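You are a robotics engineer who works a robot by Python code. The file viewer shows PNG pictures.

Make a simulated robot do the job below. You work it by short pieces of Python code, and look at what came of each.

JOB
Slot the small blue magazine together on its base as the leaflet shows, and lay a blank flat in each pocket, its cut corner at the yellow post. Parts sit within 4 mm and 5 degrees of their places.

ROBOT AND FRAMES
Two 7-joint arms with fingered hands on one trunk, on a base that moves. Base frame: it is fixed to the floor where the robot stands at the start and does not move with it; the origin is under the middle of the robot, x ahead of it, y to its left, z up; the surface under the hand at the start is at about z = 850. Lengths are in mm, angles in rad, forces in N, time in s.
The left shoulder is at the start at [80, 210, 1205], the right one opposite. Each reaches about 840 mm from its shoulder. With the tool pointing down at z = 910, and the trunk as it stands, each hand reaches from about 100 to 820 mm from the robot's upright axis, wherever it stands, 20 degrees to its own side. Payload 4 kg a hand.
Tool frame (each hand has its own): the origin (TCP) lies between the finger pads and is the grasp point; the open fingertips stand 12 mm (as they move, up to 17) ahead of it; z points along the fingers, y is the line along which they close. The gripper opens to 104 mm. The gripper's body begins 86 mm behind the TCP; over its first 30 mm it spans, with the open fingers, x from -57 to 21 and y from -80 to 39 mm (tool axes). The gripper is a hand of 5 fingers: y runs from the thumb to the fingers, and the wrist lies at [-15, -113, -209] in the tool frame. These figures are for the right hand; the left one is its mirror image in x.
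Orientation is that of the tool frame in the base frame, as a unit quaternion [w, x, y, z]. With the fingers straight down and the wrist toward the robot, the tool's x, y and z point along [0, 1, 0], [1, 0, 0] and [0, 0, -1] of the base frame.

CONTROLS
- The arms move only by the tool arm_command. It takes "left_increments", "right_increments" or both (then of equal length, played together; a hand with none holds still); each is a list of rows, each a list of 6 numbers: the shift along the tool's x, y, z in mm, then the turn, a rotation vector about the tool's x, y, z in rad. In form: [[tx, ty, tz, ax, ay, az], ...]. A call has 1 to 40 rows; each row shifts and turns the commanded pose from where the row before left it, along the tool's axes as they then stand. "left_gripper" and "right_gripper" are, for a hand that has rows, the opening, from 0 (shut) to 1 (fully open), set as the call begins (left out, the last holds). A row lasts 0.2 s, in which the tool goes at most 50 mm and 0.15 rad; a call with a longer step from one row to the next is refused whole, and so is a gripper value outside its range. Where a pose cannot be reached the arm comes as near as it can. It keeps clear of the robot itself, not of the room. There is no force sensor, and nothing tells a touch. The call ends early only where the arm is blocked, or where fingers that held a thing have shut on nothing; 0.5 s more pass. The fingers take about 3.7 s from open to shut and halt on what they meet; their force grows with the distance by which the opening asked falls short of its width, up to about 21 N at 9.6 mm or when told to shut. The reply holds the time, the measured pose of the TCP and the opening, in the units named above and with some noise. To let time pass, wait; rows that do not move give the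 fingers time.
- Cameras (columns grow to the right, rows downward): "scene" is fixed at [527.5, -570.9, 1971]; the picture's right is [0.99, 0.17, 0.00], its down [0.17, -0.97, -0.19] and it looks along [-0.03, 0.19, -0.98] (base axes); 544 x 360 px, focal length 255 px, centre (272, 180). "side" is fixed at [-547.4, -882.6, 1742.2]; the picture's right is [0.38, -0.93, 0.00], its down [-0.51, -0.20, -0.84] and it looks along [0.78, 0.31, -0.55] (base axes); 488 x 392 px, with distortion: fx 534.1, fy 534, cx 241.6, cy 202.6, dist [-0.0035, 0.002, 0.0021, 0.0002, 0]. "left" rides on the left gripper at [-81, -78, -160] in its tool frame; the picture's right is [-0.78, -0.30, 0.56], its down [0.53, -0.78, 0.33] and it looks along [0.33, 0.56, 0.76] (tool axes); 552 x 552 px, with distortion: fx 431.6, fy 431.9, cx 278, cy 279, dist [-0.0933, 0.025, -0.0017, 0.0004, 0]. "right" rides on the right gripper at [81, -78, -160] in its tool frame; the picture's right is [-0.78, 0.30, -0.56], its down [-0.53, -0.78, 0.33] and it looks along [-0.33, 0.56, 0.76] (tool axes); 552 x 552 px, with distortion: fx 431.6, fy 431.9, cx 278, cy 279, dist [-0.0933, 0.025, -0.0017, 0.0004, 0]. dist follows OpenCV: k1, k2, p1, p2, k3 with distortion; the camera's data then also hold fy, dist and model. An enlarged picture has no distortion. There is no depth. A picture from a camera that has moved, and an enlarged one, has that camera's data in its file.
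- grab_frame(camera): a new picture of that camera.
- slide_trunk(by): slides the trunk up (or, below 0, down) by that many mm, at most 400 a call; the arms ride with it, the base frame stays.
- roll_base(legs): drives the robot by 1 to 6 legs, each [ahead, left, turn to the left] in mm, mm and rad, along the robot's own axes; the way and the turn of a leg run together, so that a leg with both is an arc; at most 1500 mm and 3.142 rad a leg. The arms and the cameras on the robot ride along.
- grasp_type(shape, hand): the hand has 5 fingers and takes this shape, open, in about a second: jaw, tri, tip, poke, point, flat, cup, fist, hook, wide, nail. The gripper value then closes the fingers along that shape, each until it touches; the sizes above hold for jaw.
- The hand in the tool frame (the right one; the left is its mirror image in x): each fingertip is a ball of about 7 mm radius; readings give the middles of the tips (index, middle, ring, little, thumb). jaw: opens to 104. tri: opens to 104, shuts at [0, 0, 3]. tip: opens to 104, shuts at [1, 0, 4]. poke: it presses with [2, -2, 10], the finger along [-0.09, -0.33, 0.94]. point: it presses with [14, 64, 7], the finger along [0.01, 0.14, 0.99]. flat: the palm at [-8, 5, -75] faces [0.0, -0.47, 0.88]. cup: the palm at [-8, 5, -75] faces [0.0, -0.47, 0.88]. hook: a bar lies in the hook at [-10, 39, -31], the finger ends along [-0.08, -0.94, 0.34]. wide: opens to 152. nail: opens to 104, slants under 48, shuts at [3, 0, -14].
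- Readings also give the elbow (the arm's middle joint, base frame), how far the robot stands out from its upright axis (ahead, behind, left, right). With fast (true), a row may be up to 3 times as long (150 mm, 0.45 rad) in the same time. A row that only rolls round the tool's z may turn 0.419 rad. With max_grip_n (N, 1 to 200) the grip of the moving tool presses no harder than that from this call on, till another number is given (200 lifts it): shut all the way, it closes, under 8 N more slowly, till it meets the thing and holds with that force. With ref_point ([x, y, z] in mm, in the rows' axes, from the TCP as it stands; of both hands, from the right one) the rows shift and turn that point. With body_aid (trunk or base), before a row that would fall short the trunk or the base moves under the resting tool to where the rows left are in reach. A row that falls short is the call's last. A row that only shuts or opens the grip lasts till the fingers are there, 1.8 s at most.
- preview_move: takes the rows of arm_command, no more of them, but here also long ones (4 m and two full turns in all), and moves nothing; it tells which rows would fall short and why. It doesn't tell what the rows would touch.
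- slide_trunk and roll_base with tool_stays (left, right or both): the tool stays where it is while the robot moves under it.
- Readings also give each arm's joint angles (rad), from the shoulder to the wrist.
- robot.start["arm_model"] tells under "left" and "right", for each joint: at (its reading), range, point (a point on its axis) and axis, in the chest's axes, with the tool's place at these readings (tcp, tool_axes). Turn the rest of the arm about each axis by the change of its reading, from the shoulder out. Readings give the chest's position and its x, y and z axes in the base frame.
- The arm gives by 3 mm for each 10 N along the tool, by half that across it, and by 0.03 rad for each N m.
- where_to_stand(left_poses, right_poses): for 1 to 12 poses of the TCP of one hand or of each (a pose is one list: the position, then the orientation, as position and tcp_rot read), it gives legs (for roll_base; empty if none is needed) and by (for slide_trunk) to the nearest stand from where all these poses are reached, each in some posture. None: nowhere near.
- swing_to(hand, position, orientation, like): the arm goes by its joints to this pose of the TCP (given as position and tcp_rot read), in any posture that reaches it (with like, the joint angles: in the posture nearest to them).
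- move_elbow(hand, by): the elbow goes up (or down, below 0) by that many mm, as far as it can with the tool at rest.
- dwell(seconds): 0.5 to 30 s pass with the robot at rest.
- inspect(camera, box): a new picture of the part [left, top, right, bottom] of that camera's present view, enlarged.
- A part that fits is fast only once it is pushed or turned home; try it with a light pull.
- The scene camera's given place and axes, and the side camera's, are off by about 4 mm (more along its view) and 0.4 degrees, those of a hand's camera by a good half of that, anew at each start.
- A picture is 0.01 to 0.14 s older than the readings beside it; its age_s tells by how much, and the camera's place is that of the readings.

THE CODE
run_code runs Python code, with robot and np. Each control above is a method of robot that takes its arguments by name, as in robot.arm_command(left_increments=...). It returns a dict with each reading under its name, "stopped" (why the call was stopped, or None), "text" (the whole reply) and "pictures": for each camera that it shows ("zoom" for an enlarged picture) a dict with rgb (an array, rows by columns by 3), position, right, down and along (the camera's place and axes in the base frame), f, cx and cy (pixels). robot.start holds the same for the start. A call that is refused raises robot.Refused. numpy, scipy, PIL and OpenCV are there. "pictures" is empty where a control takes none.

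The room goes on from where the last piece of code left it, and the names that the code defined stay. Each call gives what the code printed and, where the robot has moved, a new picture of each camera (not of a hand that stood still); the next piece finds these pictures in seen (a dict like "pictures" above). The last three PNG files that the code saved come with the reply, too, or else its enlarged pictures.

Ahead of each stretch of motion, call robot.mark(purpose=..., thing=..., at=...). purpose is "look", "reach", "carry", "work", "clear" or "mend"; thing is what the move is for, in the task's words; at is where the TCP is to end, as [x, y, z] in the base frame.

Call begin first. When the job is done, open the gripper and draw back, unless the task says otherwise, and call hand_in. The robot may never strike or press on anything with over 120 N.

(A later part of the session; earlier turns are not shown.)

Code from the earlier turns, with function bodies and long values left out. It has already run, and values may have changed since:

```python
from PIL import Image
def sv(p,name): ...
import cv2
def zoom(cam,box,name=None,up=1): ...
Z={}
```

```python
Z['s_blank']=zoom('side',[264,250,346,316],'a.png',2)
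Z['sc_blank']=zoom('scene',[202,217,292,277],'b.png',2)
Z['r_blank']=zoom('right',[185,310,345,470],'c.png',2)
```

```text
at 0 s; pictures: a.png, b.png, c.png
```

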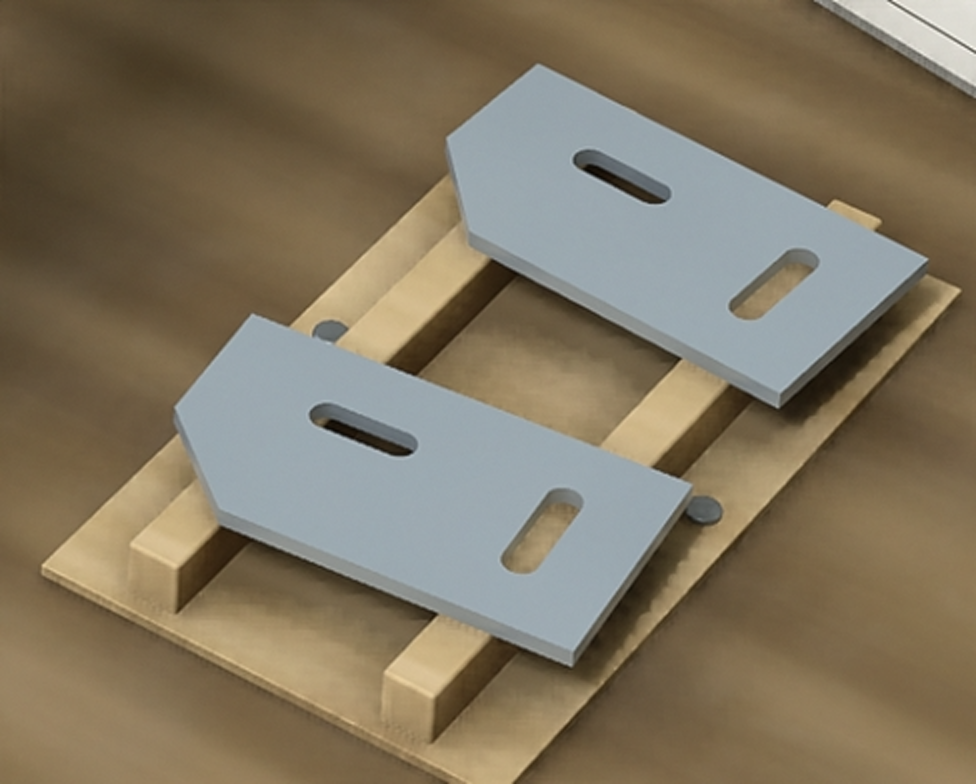

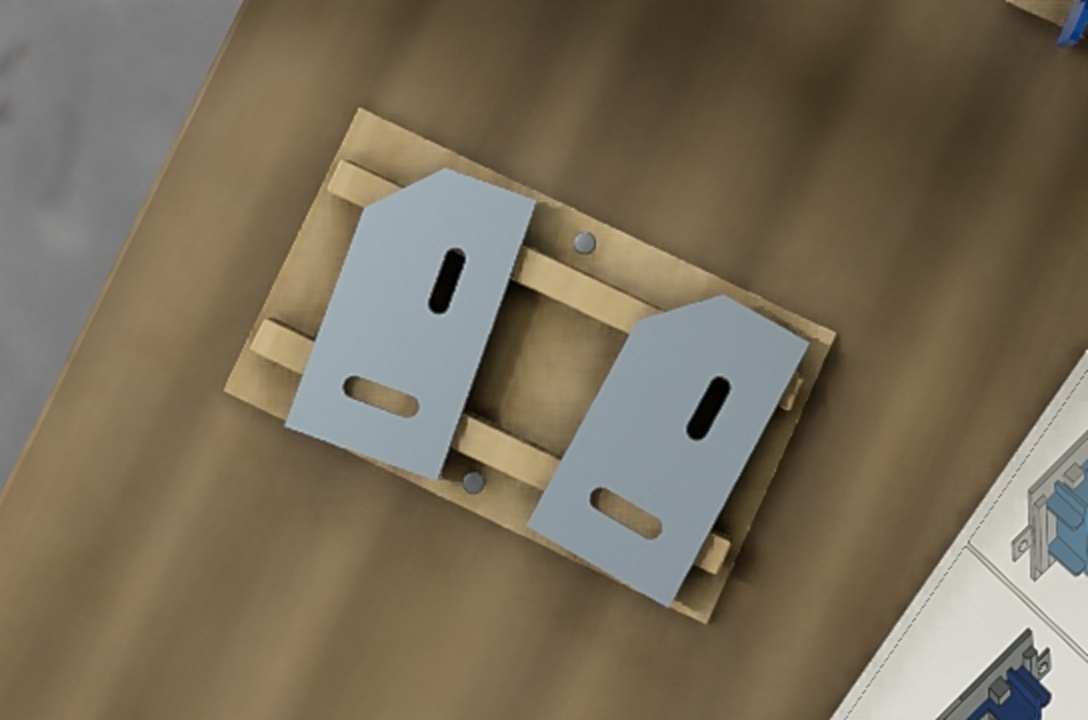

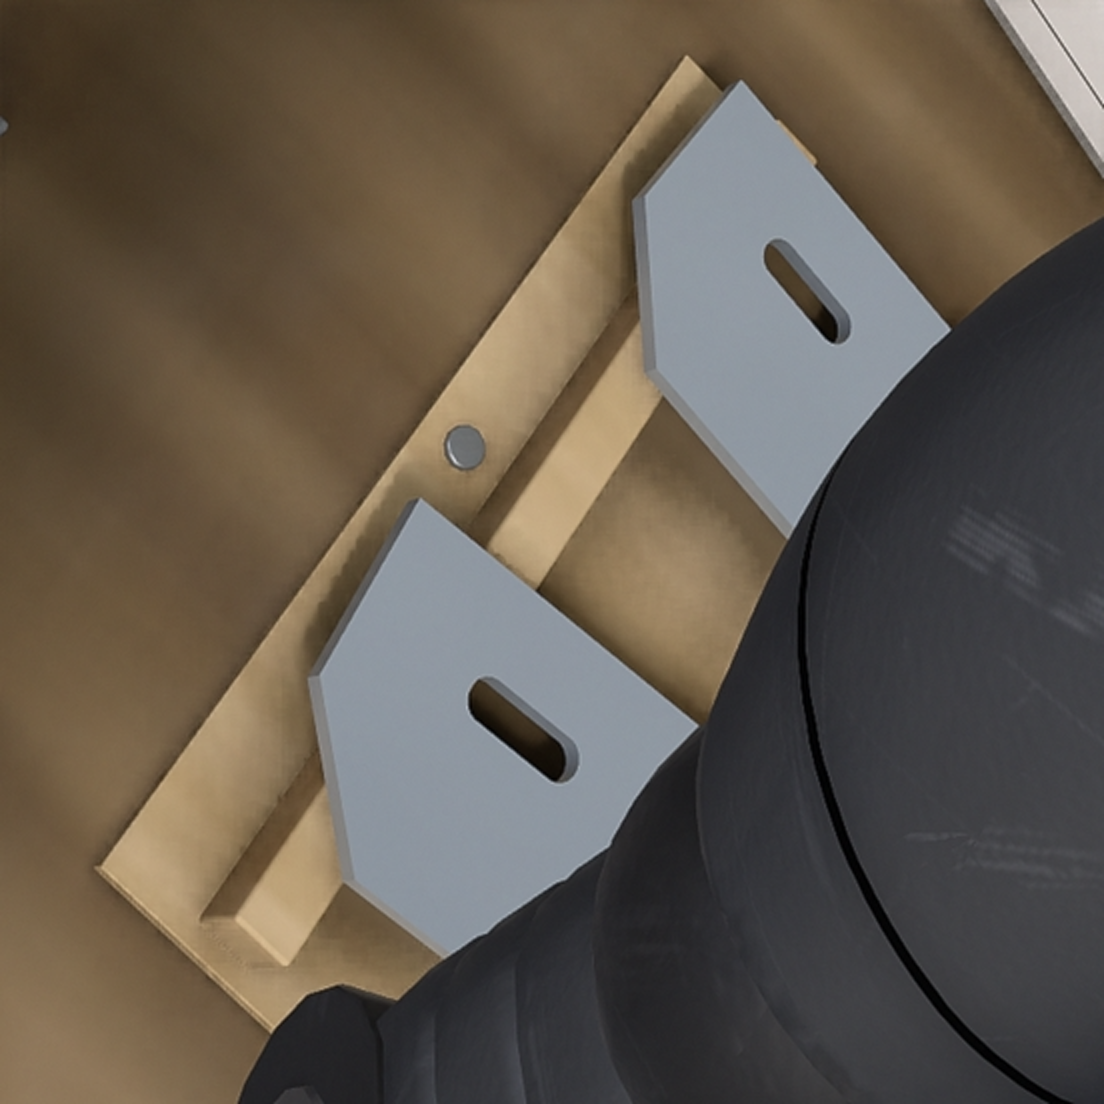

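```python
from scipy.spatial.transform import Rotation as Rot
from scipy.optimize import least_squares
np.set_printoptions(precision=2,suppress=True,linewidth=160)
def camR(p):
    R=np.array([p['right'],p['down'],p['along']],float).T
    U,_,Vt=np.linalg.svd(R); return U@Vt
def proj(p,X,d=None):
    R=camR(p); c=np.array(p['position'],float)
    if d is not None:
        c=c+R@d[:3]; R=R@Rot.from_rotvec(d[3:6]).as_matrix()
    Y=(np.atleast_2d(X)-c)@R
    return np.stack([p['f']*Y[:,0]/Y[:,2]+p['cx'],p['f']*Y[:,1]/Y[:,2]+p['cy']],1)
def ray(p,uv,d=None):
    R=camR(p); c=np.array(p['position'],float)
    if d is not None:
        c=c+R@d[:3]; R=R@Rot.from_rotvec(d[3:6]).as_matrix()
    v=R@np.array([(uv[0]-p['cx'])/p['f'],(uv[1]-p['cy'])/p['f'],1]); return c,v/np.linalg.norm(v)
def camof(k): return {'sc':'scene','s':'side','r':'right','l':'left'}[k.split('_')[0]]
D={c:np.zeros(6) for c in ['scene','side','right','left']}
def tri(obs):
    A=np.zeros((3,3)); b=np.zeros(3)
    for k,uv in obs.items():
        c,v=ray(Z[k],np.array(uv)/2,D[camof(k)]); M=np.eye(3)-np.outer(v,v); A+=M; b+=M@c
    return np.linalg.solve(A,b)
def onz(k,uv,z):
    c,v=ray(Z[k],np.array(uv)/2,D[camof(k)]); return c+v*(z-c[2])/v[2]
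F={
'y1a':{'sc_base':(584,325),'r_base':(465,159),'s_base':(270,106)},
'y1b':{'sc_base':(570,361),'r_base':(521,215),'s_base':(321,127)},
'y1c':{'sc_base':(535,346),'r_base':(464,253),'s_base':(278,157)},
'y2a':{'sc_base':(480,550),'r_base':(839,541),'s_base':(636,273)},
'y2b':{'sc_base':(463,587),'r_base':(889,593),'s_base':(692,297)},
'y2c':{'sc_base':(428,570),'r_base':(842,637),'s_base':(649,329)},
'screw':{'sc_base':(361,662),'r_base':(874,882),'s_base':(778,607)},
'b3a':{'sc_base':(402,324),'r_base':(257,503),'s_base':(156,379)},
'b3b':{'sc_base':(389,351),'r_base':(310,557),'s_base':(204,403)},
'b4a':{'sc_base':(330,474),'r_base':(536,773),'s_base':(408,503)},
'b4b':{'sc_base':(316,502),'r_base':(586,823),'s_base':(459,528)},
'k1a':{'sc_blank':(535,202),'r_blank':(422,498),'s_blank':(252,313)},
'k1b':{'sc_blank':(445,168),'r_blank':(320,676),'s_blank':(174,409)},
'k1c':{'sc_blank':(364,208),'r_blank':(355,878),'s_blank':(218,510)},
'k1d':{'sc_blank':(285,426),'s_blank':(574,651)},
'k1e':{'sc_blank':(438,480),'s_blank':(693,485)},
'k2a':{'sc_blank':(809,343),'r_blank':(742,80),'s_blank':(538,64)},
'k2b':{'sc_blank':(725,294),'r_blank':(644,198),'s_blank':(446,139)},
'k2c':{'sc_blank':(637,321),'r_blank':(656,369),'s_blank':(469,232)},
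'k2d':{'sc_blank':(528,524),'s_blank':(779,392)},
'k2e':{'sc_blank':(668,607),'s_blank':(928,260)},
'ks':{'sc_blank':(584,242),'r_blank':(466,447),'s_blank':(331,329)},
'c1a':{'sc_cross':(419,127),'l_cross':(254,897),'s_cross':(164,302)},
'c1b':{'sc_cross':(315,346),'l_cross':(865,795),'s_cross':(427,424)},
'c2a':{'sc_cross':(570,190),'l_cross':(186,546),'s_cross':(345,204)},
'c2b':{'sc_cross':(468,410),'l_cross':(741,407),'s_cross':(607,320)},
'c3a':{'sc_cross':(721,254),'l_cross':(127,243),'s_cross':(516,110)},
'c3b':{'sc_cross':(621,475),'l_cross':(635,80),'s_cross':(777,220)},
'cr1':{'sc_cross':(343,206),'l_cross':(453,1046),'s_cross':(153,594)},
'cr2':{'sc_cross':(259,380),'l_cross':(926,988),'s_cross':(373,702)},
'lr1':{'sc_long':(509,81),'r_long':(79,391),'s_long':(60,438)},
'lr2':{'sc_long':(300,551),'r_long':(731,1083),'s_long':(702,720)},
'lb2':{'sc_long':(328,512),'r_long':(729,981),'s_long':(657,617)},
'L1m1':{'r_long':(501,452),'s_long':(340,292)},
'L1m2':{'r_long':(594,769),'s_long':(510,531)},
'L1bot':{'r_long':(803,1053),'s_long':(769,683)},
'L1s2':{'r_long':(536,637),'s_long':(418,432)},
'L1s3':{'r_long':(829,959),'s_long':(728,562)},
'L2s2':{'r_long':(680,542),'s_long':(545,338)},
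'L2s3':{'r_long':(950,845),'s_long':(850,463)},
'L2s1':{'r_long':(390,215),'s_long':(258,222)},
}
def bundle(F,sig=0.7):
    cams=list(D); names=list(F)
    x0=np.concatenate([np.concatenate([D[c] for c in cams])]+[tri(F[n]) for n in names])
    def res(x):
        r=[]
        for i,c in enumerate(cams):
            s=1 if c in('scene','side') else 0.55
            r+=list(x[6*i:6*i+6]/(s*np.array([2.5,2.5,4.5,.0045,.0045,.0045])))
        for j,n in enumerate(names):
            X=x[24+3*j:27+3*j]
            for k,uv in F[n].items():
                i=cams.index(camof(k)); r+=list((proj(Z[k],X,x[6*i:6*i+6])[0]-np.array(uv)/2)/sig)
        return np.array(r)
    s=least_squares(res,x0,x_scale='jac',loss='soft_l1')
    for i,c in enumerate(cams): D[c]=s.x[6*i:6*i+6]
    P={n:s.x[24+3*j:27+3*j] for j,n in enumerate(names)}
    return P
P=bundle(F)
for c in D: print(c,D[c][:3],np.degrees(D[c][3:]))
for n in F: print(n,P[n],[ (k,np.round(proj(Z[k],P[n],D[camof(k)])[0]*2-uv,1).tolist()) for k,uv in F[n].items()])
```

```text
scene [ 1.31 -1.99  3.46] [-0.06  0.12  0.36]
side [ 0.46  2.29 -3.62] [ 0.24 -0.11  0.15]
right [ 1.9  -2.05  0.67] [-0.13  0.09  0.04]
left [ 0.56  1.76 -1.17] [-0.11 -0.03 -0.  ]
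y1a [ 514.43 -350.55  906.27] [('sc_base', [-0.0, 0.8]), ('r_base', [-0.8, 0.0]), ('s_base', [0.5, -0.3])]
y1b [ 510.57 -365.29  906.61] [('sc_base', [-0.6, -3.2]), ('r_base', [0.0, -0.3]), ('s_base', [1.0, 0.3])]
y1c [ 495.05 -361.66  907.58] [('sc_base', [-0.3, -2.9]), ('r_base', [0.3, -0.2]), ('s_base', [0.4, 0.3])]
y2a [ 486.41 -452.74  906.25] [('sc_base', [-1.7, 1.6]), ('r_base', [-1.2, -0.8]), ('s_base', [0.8, -0.2])]
y2b [ 482.29 -467.57  906.46] [('sc_base', [-0.4, -2.0]), ('r_base', [0.6, -0.4]), ('s_base', [0.2, 0.5])]
y2c [ 466.97 -463.52  907.32] [('sc_base', [-0.1, -0.9]), ('r_base', [0.9, -0.2]), ('s_base', [-0.3, 0.5])]
screw [ 443.05 -503.3   860.28] [('sc_base', [0.8, 0.3]), ('r_base', [-0.4, 0.6]), ('s_base', [0.0, -0.4])]
b3a [ 436.5  -358.4   885.56] [('sc_base', [0.4, -0.2]), ('r_base', [-0.3, 0.3]), ('s_base', [0.4, -0.3])]
b3b [ 432.76 -371.57  885.23] [('sc_base', [-0.4, 1.1]), ('r_base', [0.5, -0.4]), ('s_base', [-1.0, 0.3])]
b4a [ 417.12 -427.94  885.67] [('sc_base', [-0.5, -0.5]), ('r_base', [0.1, -0.3]), ('s_base', [0.2, 0.2])]
b4b [ 413.41 -441.17  885.46] [('sc_base', [-0.6, 0.5]), ('r_base', [1.0, -0.6]), ('s_base', [-1.3, 0.5])]
k1a [ 425.47 -602.37  871.81] [('sc_blank', [0.7, -1.4]), ('r_blank', [-0.1, 0.5]), ('s_blank', [0.6, -0.2])]
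k1b [ 391.94 -596.67  871.2 ] [('sc_blank', [-0.1, 0.1]), ('r_blank', [-0.7, 0.2]), ('s_blank', [0.7, -0.5])]
k1c [ 366.86 -614.55  871.02] [('sc_blank', [1.0, -0.5]), ('r_blank', [-0.6, 0.7]), ('s_blank', [1.1, -0.6])]
k1d [ 353.96 -691.61  871.29] [('sc_blank', [0.0, 0.0]), ('s_blank', [-0.0, -0.0])]
k1e [ 409.48 -700.73  870.73] [('sc_blank', [0.0, 0.4]), ('s_blank', [-0.2, 0.0])]
k2a [ 527.89 -634.5   871.57] [('sc_blank', [-0.2, 0.4]), ('r_blank', [-0.1, -0.1]), ('s_blank', [-0.1, -0.0])]
k2b [ 495.7  -623.19  871.3 ] [('sc_blank', [-1.9, 0.7]), ('r_blank', [0.0, -1.0]), ('s_blank', [-0.1, 0.3])]
k2c [ 467.71 -636.67  871.35] [('sc_blank', [0.1, -0.6]), ('r_blank', [0.3, 0.0]), ('s_blank', [0.1, 0.2])]
k2d [ 442.81 -709.94  871.17] [('sc_blank', [0.1, 0.5]), ('s_blank', [-0.3, 0.0])]
k2e [ 495.02 -728.78  871.25] [('sc_blank', [0.0, 0.4]), ('s_blank', [-0.2, 0.0])]
ks [ 443.61 -614.16  856.39] [('sc_blank', [0.2, 0.1]), ('r_blank', [1.2, -0.2]), ('s_blank', [-1.4, 0.9])]
c1a [549.17 -30.48 927.43] [('sc_cross', [0.2, -0.8]), ('l_cross', [0.3, -0.2]), ('s_cross', [-0.1, 0.1])]
c1b [ 524.98 -120.57  927.04] [('sc_cross', [1.4, -1.3]), ('l_cross', [0.6, -0.3]), ('s_cross', [-0.5, 0.3])]
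c2a [607.17 -46.36 927.45] [('sc_cross', [0.2, 0.3]), ('l_cross', [-0.1, 0.4]), ('s_cross', [0.3, -0.2])]
c2b [ 582.93 -136.56  927.21] [('sc_cross', [0.9, 0.8]), ('l_cross', [0.1, 0.4]), ('s_cross', [-0.2, -0.4])]
c3a [664.55 -62.26 927.96] [('sc_cross', [0.0, 0.2]), ('l_cross', [-0.2, 0.4]), ('s_cross', [0.5, -0.2])]
c3b [ 640.14 -152.27  927.74] [('sc_cross', [0.1, 1.0]), ('l_cross', [0.0, -0.3]), ('s_cross', [-1.3, 0.1])]
cr1 [525.84 -31.52 855.1 ] [('sc_cross', [-1.1, 0.6]), ('l_cross', [-0.7, 0.2]), ('s_cross', [0.6, -0.1])]
cr2 [ 504.85 -108.43  855.64] [('sc_cross', [-1.1, 1.4]), ('l_cross', [-0.2, -0.3]), ('s_cross', [-0.7, -0.2])]
lr1 [ 638.55 -284.38  854.71] [('sc_long', [0.1, -0.3]), ('r_long', [0.3, 0.1]), ('s_long', [-0.3, 0.1])]
lr2 [ 578.62 -505.82  854.17] [('sc_long', [0.4, -0.1]), ('r_long', [1.1, 0.0]), ('s_long', [-1.0, 0.5])]
lb2 [ 587.51 -488.58  878.24] [('sc_long', [2.4, -0.8]), ('r_long', [3.2, 0.9]), ('s_long', [-2.5, 0.4])]
L1m1 [ 639.12 -374.06  925.68] [('r_long', [1.6, -0.5]), ('s_long', [-1.4, 1.4])]
L1m2 [ 625.41 -432.14  868.47] [('r_long', [-2.9, 0.6]), ('s_long', [1.8, -1.5])]
L1bot [ 598.1  -518.65  857.09] [('r_long', [-0.2, 0.1]), ('s_long', [0.1, -0.1])]
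L1s2 [ 628.6  -402.7   892.64] [('r_long', [-1.3, 0.4]), ('s_long', [1.1, -1.0])]
L1s3 [ 600.47 -504.89  892.55] [('r_long', [-0.2, 0.1]), ('s_long', [0.2, -0.2])]
L2s2 [ 686.23 -418.64  893.25] [('r_long', [-0.0, 0.0]), ('s_long', [0.0, -0.0])]
L2s3 [ 658.44 -520.7   892.81] [('r_long', [-0.7, 0.4]), ('s_long', [0.4, -0.6])]
L2s1 [ 714.03 -316.15  893.69] [('r_long', [-0.5, 0.2]), ('s_long', [0.5, -0.5])]
at 0 s; pictures: none, as the robot has not moved
```

```python
th=np.radians(-15.25)
ev=np.array([np.cos(th),np.sin(th),0]); ew=np.array([-np.sin(th),np.cos(th),0]); ez=np.array([0,0,1.])
RT=np.array([ev,ew,ez]).T
for n in P: print(n,P[n]@RT)
def rect(p,d,O,a,b,ar,br,s=5,grid=10,name=None):
    A,B=np.meshgrid(np.arange(ar[0],ar[1],1/s),np.arange(br[1],br[0],-1/s))
    X=O+A[...,None]*a+B[...,None]*b
    uv=proj(p,X.reshape(-1,3),d).reshape(A.shape+(2,))-0.5
    im=cv2.remap(np.asarray(p['rgb']).astype(np.uint8),uv[...,0].astype(np.float32),uv[...,1].astype(np.float32),cv2.INTER_CUBIC)
    raw=im.copy()
    if grid:
        ov=im.copy()
        for x in range(int(np.ceil(ar[0]/grid))*grid,int(ar[1]),grid):
            c=int(round((x-ar[0])*s)); cv2.line(ov,(c,0),(c,im.shape[0]),(255,255,255),1)
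        for y in range(int(np.ceil(br[0]/grid))*grid,int(br[1]),grid):
            c=int(round((br[1]-y)*s)); cv2.line(ov,(0,c),(im.shape[1],c),(255,255,255),1)
        im=cv2.addWeighted(im,.75,ov,.25,0)
        for x in range(int(np.ceil(ar[0]/grid))*grid,int(ar[1]),grid):
            cv2.putText(im,str(x),(int((x-ar[0])*s)+1,12),0,.38,(255,255,0),1)
        for y in range(int(np.ceil(br[0]/grid))*grid,int(br[1]),grid):
            cv2.putText(im,str(y),(0,int((br[1]-y)*s)-2),0,.38,(255,255,0),1)
    if name: Image.fromarray(im).save(name)
    return im
O=P['L1s2']*[1,1,0]
i1=rect(Z['r_long'],D['right'],O,-ew,ez,(-130,130),(845,935),5)
i2=rect(Z['s_long'],D['side'],O,-ew,ez,(-130,130),(845,935),5)
Image.fromarray(np.vstack([i1,i2])).save('a.png')
O=(P['c1a']+P['c1b'])/2*[1,1,0]
i1=rect(Z['s_cross'],D['side'],O,-ew,ez,(-55,55),(845,935),6)
O=(P['c3a']+P['c3b'])/2*[1,1,0]
i2=rect(Z['l_cross'],D['left'],O,-ew,ez,(-55,55),(845,935),6)
Image.fromarray(np.hstack([i1,i2])).save('b.png')
i1=rect(Z['sc_base'],D['scene'],ez*885.5,-ew,ev,(70,370),(495,620),4)
i2=rect(Z['r_base'],D['right'],ez*885.5,-ew,ev,(70,370),(495,620),4)
Image.fromarray(np.vstack([i1,i2])).save('c.png')
```

```text
y1a [ 588.52 -202.89  906.27]
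y1b [ 588.68 -218.13  906.61]
y1c [ 572.74 -218.71  907.58]
y2a [ 588.36 -308.86  906.25]
y2b [ 588.29 -324.25  906.46]
y2c [ 572.45 -324.37  907.32]
screw [ 559.83 -369.05  860.28]
b3a [ 515.4  -230.97  885.56]
b3b [ 515.26 -244.66  885.23]
b4a [ 514.99 -303.16  885.67]
b4b [ 514.9  -316.9   885.46]
k1a [ 568.93 -469.25  871.81]
k1b [ 535.09 -472.56  871.2 ]
k1c [ 515.59 -496.41  871.02]
k1d [ 523.41 -574.15  871.29]
k1e [ 579.38 -568.34  870.73]
k2a [ 676.2  -473.3   871.57]
k2b [ 642.16 -470.86  871.3 ]
k2c [ 618.7  -491.23  871.35]
k2d [ 613.95 -568.47  871.17]
k2e [ 669.28 -572.92  871.25]
ks [ 589.53 -475.85  856.39]
c1a [537.85 115.04 927.43]
c1b [538.21  21.76 927.04]
c2a [597.99 114.98 927.45]
c2b [598.32  21.57 927.21]
c3a [657.52 114.73 927.96]
c3b [657.65  21.47 927.74]
cr1 [515.61 107.9  855.1 ]
cr2 [515.59  28.18 855.64]
lr1 [ 690.87 -106.41  854.71]
lr2 [ 691.3  -335.81  854.17]
lb2 [ 695.34 -316.85  878.24]
L1m1 [ 715.01 -192.78  925.68]
L1m2 [ 717.05 -252.42  868.47]
L1bot [ 713.46 -343.07  857.09]
L1s2 [ 712.39 -223.18  892.64]
L1s3 [ 712.13 -329.17  892.55]
L2s2 [ 772.18 -223.4   893.25]
L2s3 [ 772.21 -329.17  892.81]
L2s1 [ 772.04 -117.21  893.69]
at 0 s; pictures: a.png, b.png, c.png
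```

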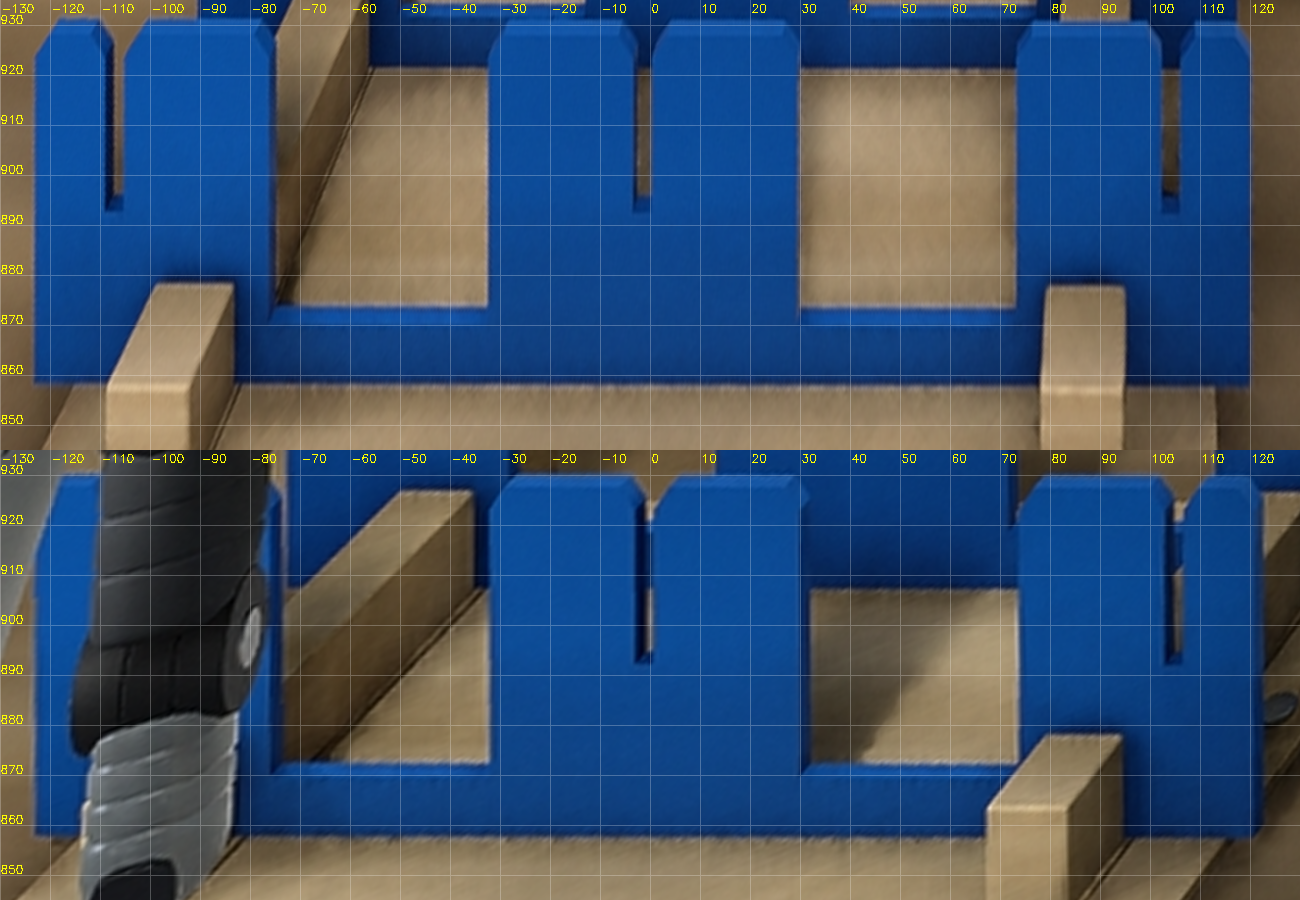

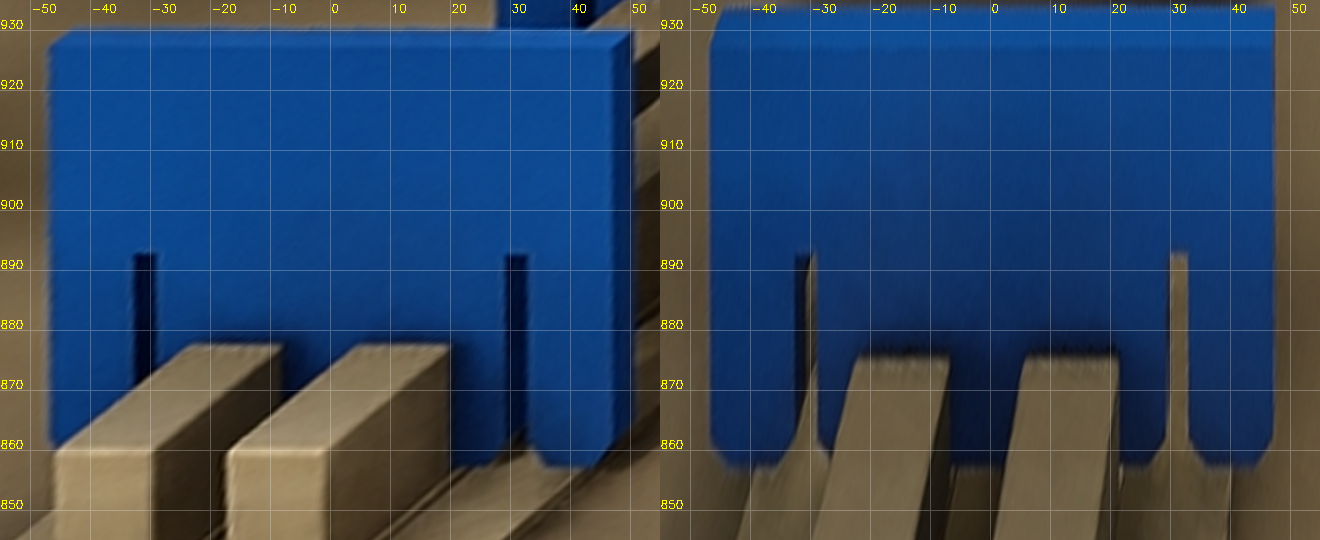

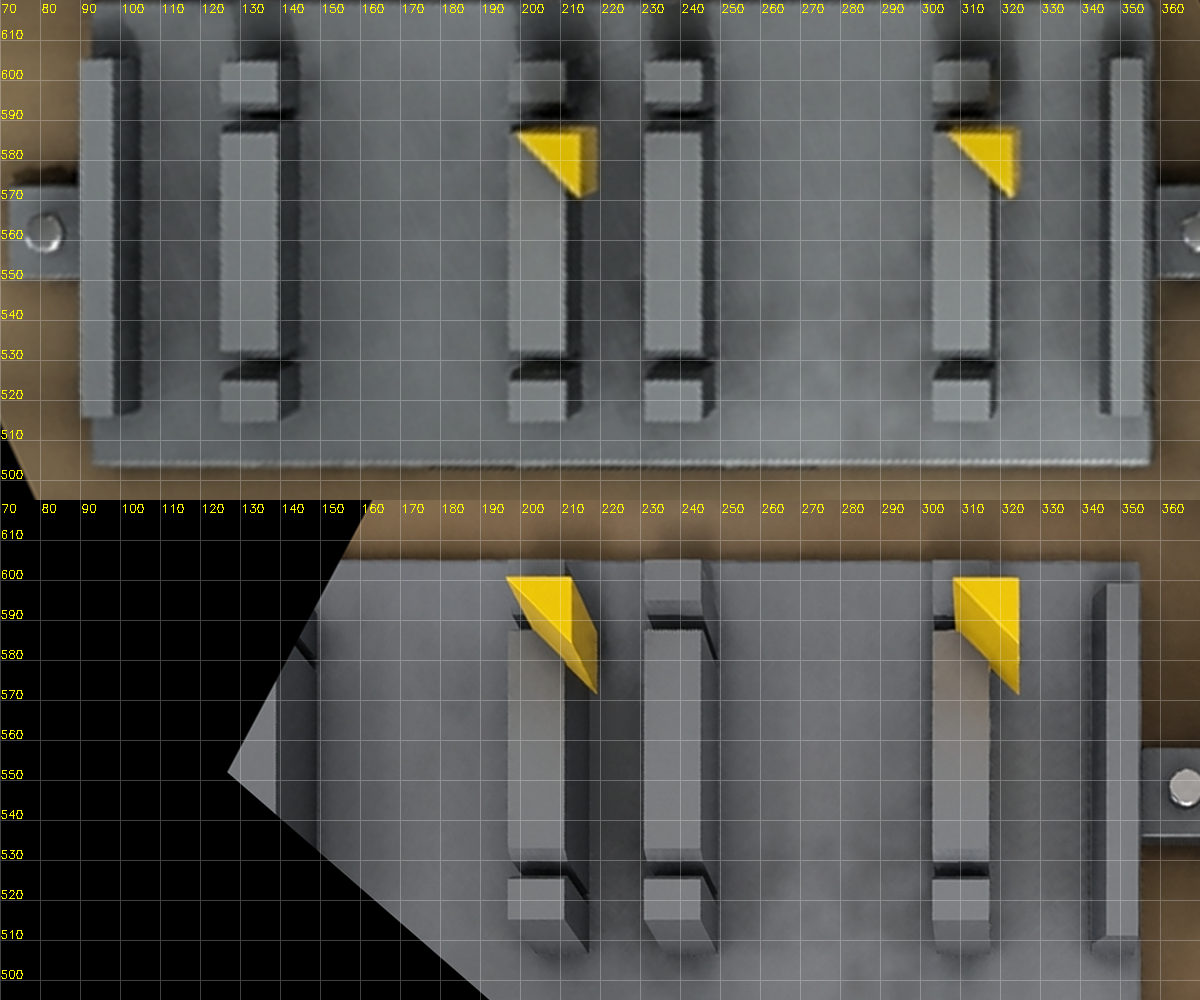

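```python
def T(v,w,z): return RT@np.array([v,w,z],float)
def Rtool(yawdeg,pitch=0,roll=0):
    # yaw relative to table v axis: direction of tool y
    a=th+np.radians(yawdeg); y=np.array([np.cos(a),np.sin(a),0]); z=-ez; x=np.cross(y,z)
    return np.array([x,y,z]).T@Rot.from_euler('xy',[pitch,roll],degrees=True).as_matrix()
def q(R):
    x,y,z,w=Rot.from_matrix(R).as_quat(); return [float(w),float(x),float(y),float(z)]
def Rq(qq): return Rot.from_quat([qq[1],qq[2],qq[3],qq[0]]).as_matrix()
def pose(v,w,z,yaw): return [float(a) for a in T(v,w,z)]+q(Rtool(yaw))
print('edge',onz('sc_base',(385,0),852)@RT,onz('sc_base',(165,462),852)@RT)
longs=[pose(714,-221,913,0),pose(774,-221,913,0),pose(529,-221,917,0),pose(591,-221,917,0)]
crp=[pose(540,68,913,0),pose(659,68,913,0)]
print('longs',robot.where_to_stand(right_poses=longs)['text'])
print('cross R',robot.where_to_stand(right_poses=crp+[pose(560,-115,917,90),pose(560,-327,917,90),pose(560,-115,1000,90),pose(560,-327,1000,90)])['text'])
print('cross L',robot.where_to_stand(left_poses=crp+[pose(560,-115,917,-90),pose(560,-327,917,-90),pose(560,-115,1000,-90),pose(560,-327,1000,-90)])['text'])
print('blank R a',robot.where_to_stand(right_poses=[pose(546,-521,872,6),pose(645,-521,872,-4),pose(560,-168,890,180),pose(560,-274,890,180),pose(560,-168,950,180),pose(560,-274,950,180)])['text'])
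print('blank R b',robot.where_to_stand(right_poses=[pose(546,-521,872,186),pose(645,-521,872,176),pose(560,-168,890,0),pose(560,-274,890,0),pose(560,-168,950,0),pose(560,-274,950,0)])['text'])
print('blank L a',robot.where_to_stand(left_poses=[pose(546,-521,872,6),pose(645,-521,872,-4),pose(560,-168,890,180),pose(560,-274,890,180),pose(560,-168,950,180),pose(560,-274,950,180)])['text'])
zoom('scene',[40,0,340,230],'a.png',2)
zoom('side',[0,100,330,392],'b.png',2)
```

```text
edge [439.11 -92.01 852.  ] [ 442.32 -325.61  852.  ]
longs legs: [[75.0, 0.0, 0.0]]
by: 0.0
cross R legs: [[150.0, 0.0, 0.0]]
by: 0.0
cross L legs: [[150.0, -225.0, 0.0]]
by: 0.0
blank R a legs: [[75.0, -75.0, 0.0]]
by: 0.0
blank R b legs: [[150.0, -300.0, 0.0]]
by: 100.0
blank L a legs: [[225.0, -375.0, 0.0]]
by: 0.0
at 0 s; pictures: scene, side, a.png, b.png
```

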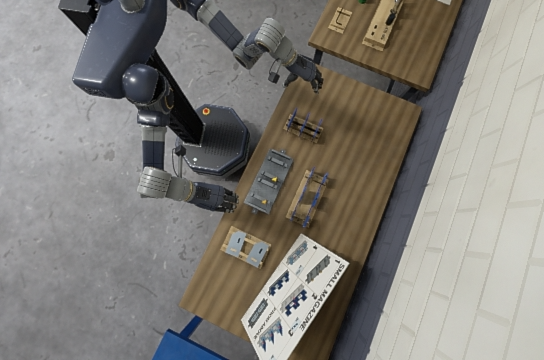

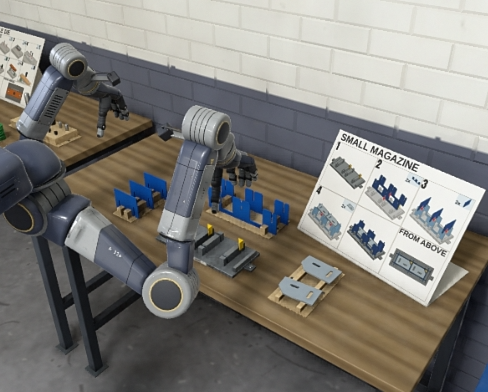

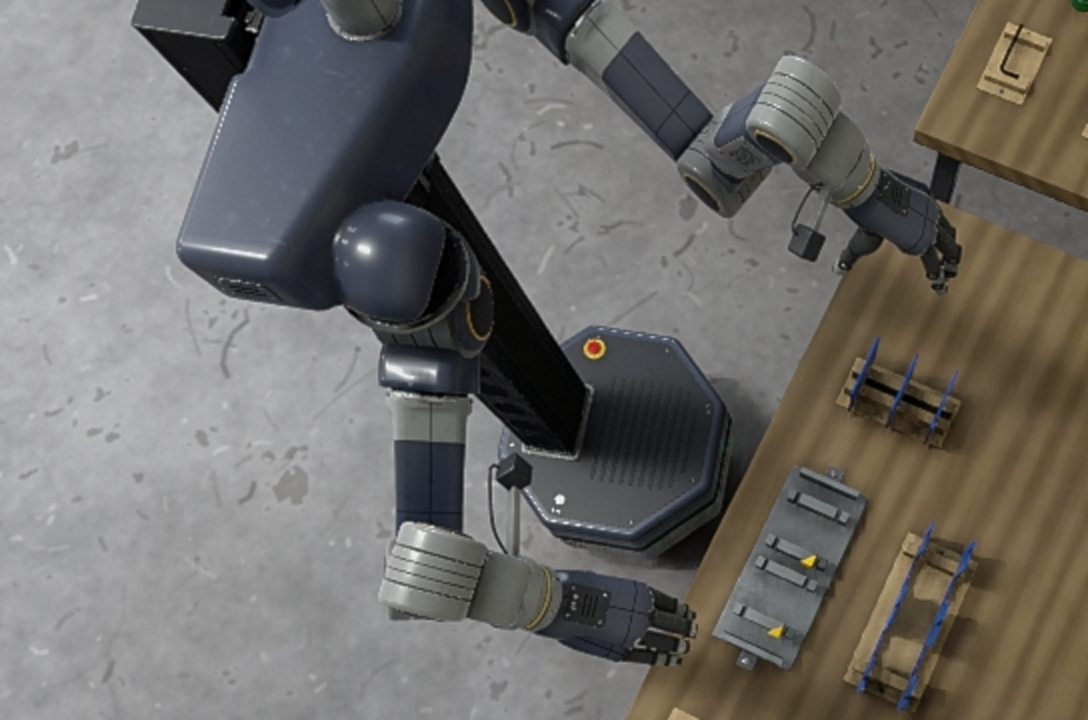

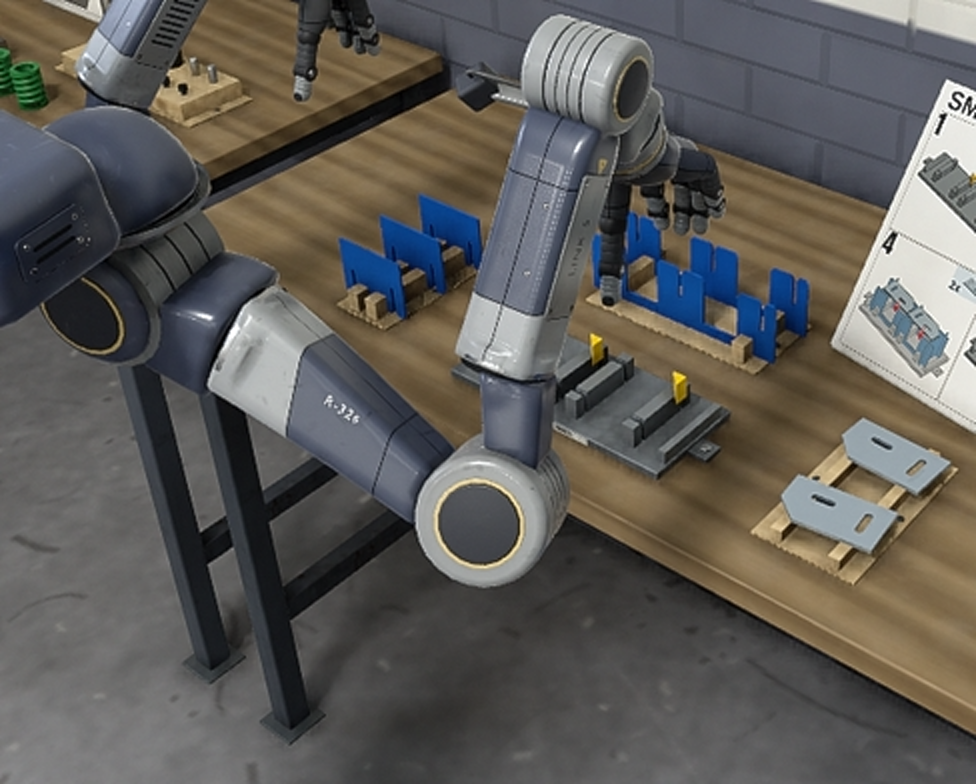

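```python
AM=robot.start['arm_model']
def rodr(a,t):
    K=np.array([[0,-a[2],a[1]],[a[2],0,-a[0]],[-a[1],a[0],0]]); return np.eye(3)+np.sin(t)*K+(1-np.cos(t))*K@K
AMn={h:dict(at=np.array(m['at']),rng=np.array(m['range']),pt=np.array(m['point']),ax=np.array(m['axis'])/np.linalg.norm(m['axis'],axis=1)[:,None],tcp=np.array(m['tcp']),R=np.array(m['tool_axes']).T) for h,m in AM.items()}
def fk(h,qv):
    m=AMn[h]; R=np.eye(3); t=np.zeros(3); pts=[];axs=[]
    for i in range(7):
        pts.append(R@m['pt'][i]+t); axs.append(R@m['ax'][i])
        Ri=rodr(m['ax'][i],qv[i]-m['at'][i]); t=t+R@(m['pt'][i]-Ri@m['pt'][i]); R=R@Ri
    return R@m['tcp']+t,R@m['R'],np.array(pts),np.array(axs)
def logR(R):
    return Rot.from_matrix(R).as_rotvec()
def ik(h,p,R,q0,it=40,k=0.05):
    m=AMn[h]; qv=q0.copy(); lo,hi=m['rng'].T
    for n in range(it):
        P_,R_,pts,axs=fk(h,qv); e=np.r_[(p-P_)/300,logR(R@R_.T)]
        J=np.vstack([np.cross(axs,P_-pts).T/300,axs.T])
        g=np.exp(-(qv-lo)/.2)-np.exp(-(hi-qv)/.2)
        Ji=J.T@np.linalg.inv(J@J.T+1e-3*np.eye(6))
        dq=Ji@e+((np.eye(7)-np.linalg.pinv(J)@J)@g*k*4 if n<it-4 else 0)
        s=np.abs(dq).max(); qv=np.clip(qv+dq*min(1,.25/max(s,1e-9)),lo,hi)
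    P_,R_,pts,axs=fk(h,qv)
    return qv,np.linalg.norm(p-P_)+300*np.linalg.norm(logR(R@R_.T)),np.minimum(qv-lo,hi-qv).min(),pts
def simpath(h,stand,wps,q0,verbose=False):
    bv,bw,hd,dz=stand; C=T(bv,bw,1204+dz); RC=Rot.from_euler('z',th+np.radians(hd)).as_matrix()
    qv=q0.copy(); worst=0; mm=9; prev=None
    for wp in wps:
        wp=np.array(wp,float)
        n=1 if prev is None else int(max(1,np.linalg.norm(wp[:3]-prev[:3])/80,abs(wp[3]-prev[3])/20))
        for i in range(1,n+1):
            x=wp if prev is None else prev+(wp-prev)*i/n
            qv,e,mg,pts=ik(h,RC.T@(T(*x[:3])-C),RC.T@Rtool(x[3]),qv,it=30 if prev is None else 10)
            worst=max(worst,e); mm=min(mm,mg)
        prev=wp
        if verbose: print(wp,qv,round(e,1),round(mg,2),'elbow',(RC@pts[3]+C)@RT)
    return worst,mm
WL=[(774,-221,960,0),(774,-221,913,0),(774,-221,980,0),(591,-221,980,0),(591,-221,917,0),(529,-221,980,0),(529,-221,917,0)]
WC=[(659,68,980,0),(659,68,913,0),(540,68,913,0),(540,68,1000,0),(560,-115,1000,90),(560,-115,917,90),(560,-327,1000,90),(560,-327,917,90)]
WCm=[(a,b,c,-d) for a,b,c,d in WC]
WB=[(645,-521,950,-4),(645,-521,872,-4),(546,-521,872,6),(546,-521,950,6),(560,-274,950,180),(560,-274,890,180),(560,-168,950,180),(560,-168,890,180)]
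WBm=[(a,b,c,-d if d==180 else d) for a,b,c,d in WB]
import time
t0=time.time()
for st in [(180,-50,0,100),(180,-50,0,200),(180,-150,0,100),(180,-150,0,200),(180,-250,0,200),(180,-50,15,150),(180,-150,15,150)]:
    print(st,[np.round(simpath('right',st,W,AMn['right']['at']),2).tolist() for W in (WL,WC,WCm,WB,WBm)],np.round(simpath('left',st,WCm,AMn['left']['at']),2))
print(time.time()-t0)
```

```text
(180, -50, 0, 100) [[0.0, 0.22], [0.0, 0.12], [106.8, 0.0], [0.0, 0.13], [290.12, 0.0]] [0.   0.27]
(180, -50, 0, 200) [[0.0, 0.48], [0.0, 0.37], [127.97, 0.0], [0.0, 0.15], [154.07, 0.0]] [0.   0.49]
(180, -150, 0, 100) [[0.0, 0.3], [0.0, 0.23], [53.74, 0.0], [0.0, 0.12], [369.44, 0.0]] [0.   0.11]
(180, -150, 0, 200) [[0.0, 0.58], [0.0, 0.42], [116.91, 0.0], [0.0, 0.16], [266.93, 0.0]] [0.   0.33]
(180, -250, 0, 200) [[0.0, 0.53], [395.61, 0.0], [395.61, 0.0], [5.46, 0.0], [411.34, 0.0]] [0.   0.14]
(180, -50, 15, 150) [[0.0, 0.23], [0.0, 0.1], [232.56, 0.0], [48.16, 0.0], [310.2, 0.0]] [0.   0.28]
(180, -150, 15, 150) [[0.0, 0.3], [0.0, 0.18], [289.47, 0.0], [71.9, 0.0], [237.22, 0.0]] [0.   0.31]
1.6314432621002197
at 0 s; pictures: none, as the robot has not moved
```

```python
out=[]
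for bv in (140,170,200):
  for bw in (20,-30,-80,-130):
    for hd in (-8,0,8,15):
      for dz in (160,220):
        st=(bv,bw,hd,dz)
        rs=[simpath('right',st,W,AMn['right']['at']) for W in (WL,WB)]+[simpath('left',st,WCm,AMn['left']['at'])]
        out.append((min(r[1] if r[0]<1 else -1 for r in rs),st,np.round([r[1] for r in rs],2)))
out.sort(key=lambda x:-x[0])
for o in out[:25]: print(o)
simpath('right',(170,-80,0,200),WB,AMn['right']['at'],True)
simpath('right',(170,-80,0,200),WL,AMn['right']['at'],True)
simpath('left',(170,-80,0,200),[(547,89,1133,15)]+WCm,AMn['left']['at'],True)
```

```text
(np.float64(0.2445658882612789), (200, -130, -8, 220), array([0.6 , 0.24, 0.4 ]))
(np.float64(0.24056953702501627), (200, -80, -8, 220), array([0.57, 0.24, 0.41]))
(np.float64(0.23581262239355905), (200, -30, -8, 220), array([0.56, 0.24, 0.45]))
(np.float64(0.22608895008620955), (170, -80, -8, 220), array([0.65, 0.23, 0.47]))
(np.float64(0.22393897232564175), (170, -130, -8, 160), array([0.42, 0.22, 0.23]))
(np.float64(0.22298079928703096), (200, -130, -8, 160), array([0.28, 0.23, 0.22]))
(np.float64(0.222767174464908), (170, -80, -8, 160), array([0.33, 0.22, 0.3 ]))
(np.float64(0.2200015808168792), (140, -130, 0, 220), array([0.7 , 0.22, 0.44]))
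(np.float64(0.2101457745325832), (140, -130, -8, 160), array([0.61, 0.21, 0.24]))
(np.float64(0.20988285495411718), (140, -80, 0, 220), array([0.64, 0.21, 0.37]))
(np.float64(0.20786958389650256), (170, -30, -8, 160), array([0.31, 0.21, 0.35]))
(np.float64(0.2069879352430546), (140, -130, 0, 160), array([0.4 , 0.21, 0.3 ]))
(np.float64(0.2065464273558606), (170, -130, 0, 220), array([0.6 , 0.21, 0.42]))
(np.float64(0.2026257101248825), (140, -80, -8, 160), array([0.48, 0.2 , 0.34]))
(np.float64(0.19872009815332659), (140, -80, 0, 160), array([0.33, 0.2 , 0.4 ]))
(np.float64(0.19615547519271814), (200, -80, -8, 160), array([0.2 , 0.22, 0.23]))
(np.float64(0.19399855048528747), (170, -80, 0, 220), array([0.57, 0.19, 0.52]))
(np.float64(0.18509886411547138), (200, 20, -8, 160), array([0.4 , 0.19, 0.37]))
(np.float64(0.17865589353499312), (140, -30, 0, 160), array([0.47, 0.18, 0.32]))
(np.float64(0.1741425160338279), (140, -30, -8, 160), array([0.35, 0.17, 0.43]))
(np.float64(0.17355940545759885), (170, -130, -8, 220), array([0.34, 0.17, 0.39]))
(np.float64(0.17254140862105327), (200, -30, -8, 160), array([0.17, 0.21, 0.29]))
(np.float64(0.16537977613567634), (170, 20, -8, 160), array([0.48, 0.17, 0.4 ]))
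(np.float64(0.16434830883983076), (170, -130, 0, 160), array([0.27, 0.16, 0.28]))
(np.float64(0.15840264681158578), (170, -80, 0, 160), array([0.2 , 0.16, 0.37]))
[ 645. -521.  950.   -4.] [ 1.3   0.42 -0.86  1.34  0.59 -1.03 -0.47] 0.0 0.56 elbow [ 262.15 -397.38 1125.06]
[ 645. -521.  872.   -4.] [ 1.25  0.39 -0.85  1.09  0.66 -0.8  -0.6 ] 0.0 0.62 elbow [ 266.58 -390.64 1122.78]
[ 546. -521.  872.    6.] [ 1.56  0.17 -0.74  1.29  0.7  -1.09 -1.14] 0.0 0.3 elbow [ 234.78 -324.68 1106.49]
[ 546. -521.  950.    6.] [ 1.49  0.18 -0.63  1.54  0.64 -1.31 -1.  ] 0.0 0.38 elbow [ 239.13 -325.65 1106.46]
[ 560. -274.  950.  180.] [ 0.57  0.99 -1.65  1.09  1.44 -1.79 -2.54] 0.0 0.22 elbow [ 449.14 -440.86 1242.75]
[ 560. -274.  890.  180.] [ 0.48  0.94 -1.71  0.88  1.45 -1.65 -2.65] 0.0 0.35 elbow [ 454.77 -418.14 1230.45]
[ 560. -168.  950.  180.] [ 0.26  1.03 -1.64  0.98  1.59 -1.69 -2.38] 0.0 0.31 elbow [ 491.1  -373.62 1251.09]
[ 560. -168.  890.  180.] [ 0.16  0.96 -1.67  0.77  1.59 -1.59 -2.51] 0.0 0.42 elbow [ 487.47 -347.09 1233.8 ]
[ 774. -221.  960.    0.] [ 0.48  0.68 -1.1   1.17  0.25 -0.97  0.6 ] 0.0 1.04 elbow [ 400.36 -386.67 1165.52]
[ 774. -221.  913.    0.] [ 0.43  0.65 -1.11  1.03  0.21 -0.83  0.63] 0.0 0.99 elbow [ 397.96 -377.44 1160.41]
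[ 774. -221.  980.    0.] [ 0.48  0.69 -1.09  1.22  0.26 -1.03  0.6 ] 0.0 0.98 elbow [ 403.09 -389.95 1168.68]
[ 591. -221.  980.    0.] [ 1.09 -0.31 -1.08  1.89 -0.22 -1.09 -0.09] 0.0 0.68 elbow [ 186.04 -206.78 1121.58]
[ 591. -221.  917.    0.] [ 1.05 -0.34 -0.96  1.7  -0.2  -0.87 -0.13] 0.0 0.81 elbow [ 178.93 -200.84 1124.99]
[ 529. -221.  980.    0.] [ 0.89 -0.58 -0.76  2.05 -0.22 -0.98 -0.28] 0.0 0.52 elbow [ 126.06 -159.85 1160.94]
[ 529. -221.  917.    0.] [ 0.85 -0.56 -0.66  1.85 -0.15 -0.78 -0.3 ] 0.0 0.59 elbow [ 124.72 -166.65 1158.15]
[ 547.   89. 1133.   15.] [-0.19  0.11 -0.11  2.31 -0.33 -1.84  0.38] 0.0 0.16 elbow [ 260.12  131.67 1103.45]
[659.  68. 980.   0.] [-0.12  0.11 -0.05  1.68 -0.11 -1.16  0.18] 0.0 0.85 elbow [ 261.33  131.18 1103.51]
[659.  68. 913.   0.] [-0.12  0.07 -0.05  1.49 -0.12 -0.93  0.21] 0.0 1.07 elbow [ 249.51  132.57 1103.18]
[540.  68. 913.   0.] [-0.14 -0.33 -0.09  1.82 -0.21 -0.87  0.3 ] 0.0 0.75 elbow [ 133.37  149.99 1126.15]
[ 540.   68. 1000.    0.] [-0.15 -0.28 -0.09  2.08 -0.18 -1.17  0.25] 0.0 0.49 elbow [ 146.7   148.91 1120.98]
[ 560. -115. 1000.  -90.] [-0.31  0.3  -0.1   1.54  0.61 -1.55 -1.09] 0.0 0.46 elbow [ 314.4   112.38 1111.44]
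[ 560. -115.  917.  -90.] [-0.31  0.24 -0.1   1.32  0.63 -1.33 -1.24] 0.0 0.68 elbow [ 299.34  117.42 1108.09]
[ 560. -327. 1000.  -90.] [-0.69  0.71 -0.25  0.95  0.59 -1.16 -0.75] 0.0 0.85 elbow [ 390.91   20.12 1164.67]
[ 560. -327.  917.  -90.] [-0.72  0.7  -0.23  0.69  0.66 -0.92 -0.91] 0.0 0.65 elbow [ 385.36   17.06 1162.87]
at 0 s; pictures: none, as the robot has not moved
```

```python
robot.mark(purpose='reach',thing='long side plate of the magazine',at=[float(a) for a in T(478,-567,1133)])
r=robot.slide_trunk(by=200,tool_stays='both'); print(r['text'])
if not r['stopped']:
    r=robot.roll_base(legs=[[128,-98,-0.266]],tool_stays='left'); print(r['text'])
last=r
```

```text
clock: 3.5
left_position: [550.7, -58.6, 1131.7]
left_tcp_rot: [-0.003, 0.707, 0.707, 0.0]
left_opening: 103.6
left_shape: jaw
left_fingertips: [[-5.7, 58.5, 2.6], [11.3, 59.9, 3.9], [28.1, 59.9, -0.5], [42.3, 57.0, -19.1], [0.0, -59.3, 2.1]]
left_joint angles: [-0.469, 0.763, -0.236, 1.361, -0.229, -1.593, 0.618]
left_elbow: [252.7, 129.8, 1173.9]
right_position: [338.6, -486.4, 1131.7]
right_tcp_rot: [-0.002, 0.707, 0.707, 0.0]
right_opening: 103.6
right_shape: jaw
right_fingertips: [[5.8, 58.3, 3.2], [-11.2, 59.1, 4.2], [-28.6, 58.3, 0.3], [-42.9, 57.0, -18.8], [0.3, -59.5, 1.9]]
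right_joint angles: [1.7, 0.578, -0.747, 1.852, 0.904, -1.71, -0.552]
right_elbow: [45.4, -357.7, 1144.7]
trunk travel left (down, up): [-780.0, 60.0]
robot x, y, heading: [1.0, -1.2, -0.0]
stands out: [628.0, 270.0, 295.0, 551.0]
chest position: [3.9, -2.3, 1403.9]
chest axes: [[1.0, 0.0, -0.0019], [0.0, 1.0, 0.0014], [0.0019, -0.0014, 1.0]]
clock: 7.4
left_position: [550.7, -60.1, 1133.5]
left_tcp_rot: [0.001, 0.707, 0.708, 0.001]
left_opening: 103.6
left_shape: jaw
left_fingertips: [[-5.7, 58.5, 2.6], [11.3, 59.9, 3.9], [28.1, 59.9, -0.5], [42.3, 57.0, -19.1], [0.0, -59.3, 2.1]]
left_joint angles: [-0.161, 0.187, -0.112, 2.232, -0.307, -1.831, 0.374]
left_elbow: [278.6, 54.4, 1103.0]
right_position: [311.4, -672.4, 1133.5]
right_tcp_rot: [-0.002, 0.795, 0.607, 0.0]
right_opening: 103.6
right_shape: jaw
right_fingertips: [[5.8, 58.3, 3.2], [-11.2, 59.1, 4.2], [-28.6, 58.3, 0.3], [-42.9, 57.0, -18.8], [0.3, -59.5, 1.9]]
right_joint angles: [1.698, 0.581, -0.745, 1.85, 0.906, -1.71, -0.552]
right_elbow: [66.1, -473.0, 1144.9]
trunk travel left (down, up): [-778.0, 62.0]
robot x, y, heading: [115.5, -114.1, -0.266]
stands out: [480.0, 270.0, 283.0, 550.0]
chest position: [114.5, -115.5, 1402.4]
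chest axes: [[0.9649, -0.2627, -0.0012], [0.2627, 0.9649, 0.0007], [0.001, -0.001, 1.0]]
at 7 s; pictures: scene, right, side
```

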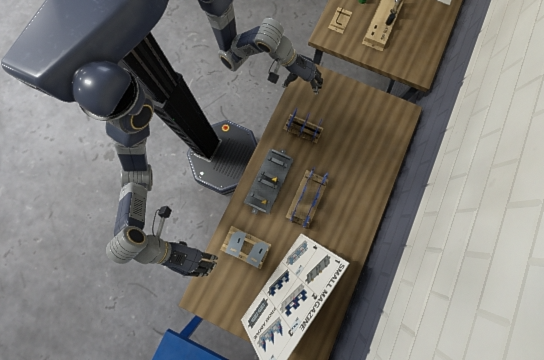

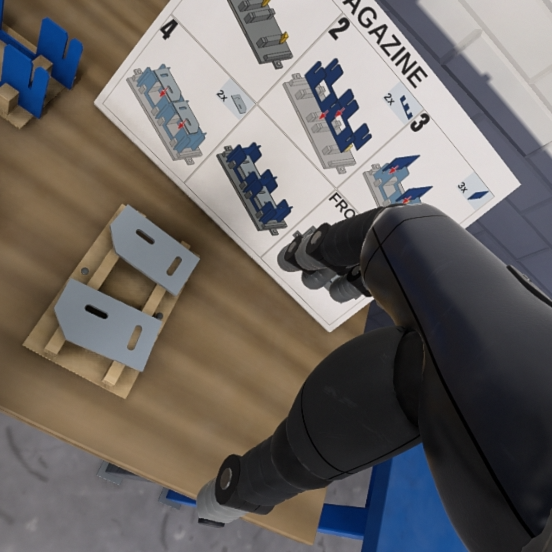

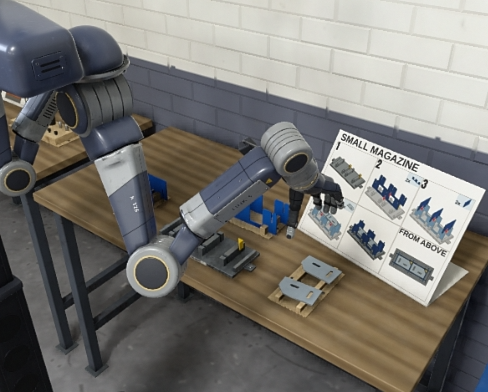

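```python
Z['r_blank2']=zoom('right',[10,195,220,405],'a.png',2)
Z['r_long2']=zoom('right',[0,0,140,140],'b.png',2)
Z['r_leaf']=zoom('right',[110,40,320,250],'c.png',2)
r=robot.grab_frame(camera='right'); print(r.keys()); print(r['text'])
```

```text
dict_keys(['stopped', 'text', 'taken', 'pictures'])
taken
at 7 s; pictures: a.png, b.png, c.png
```

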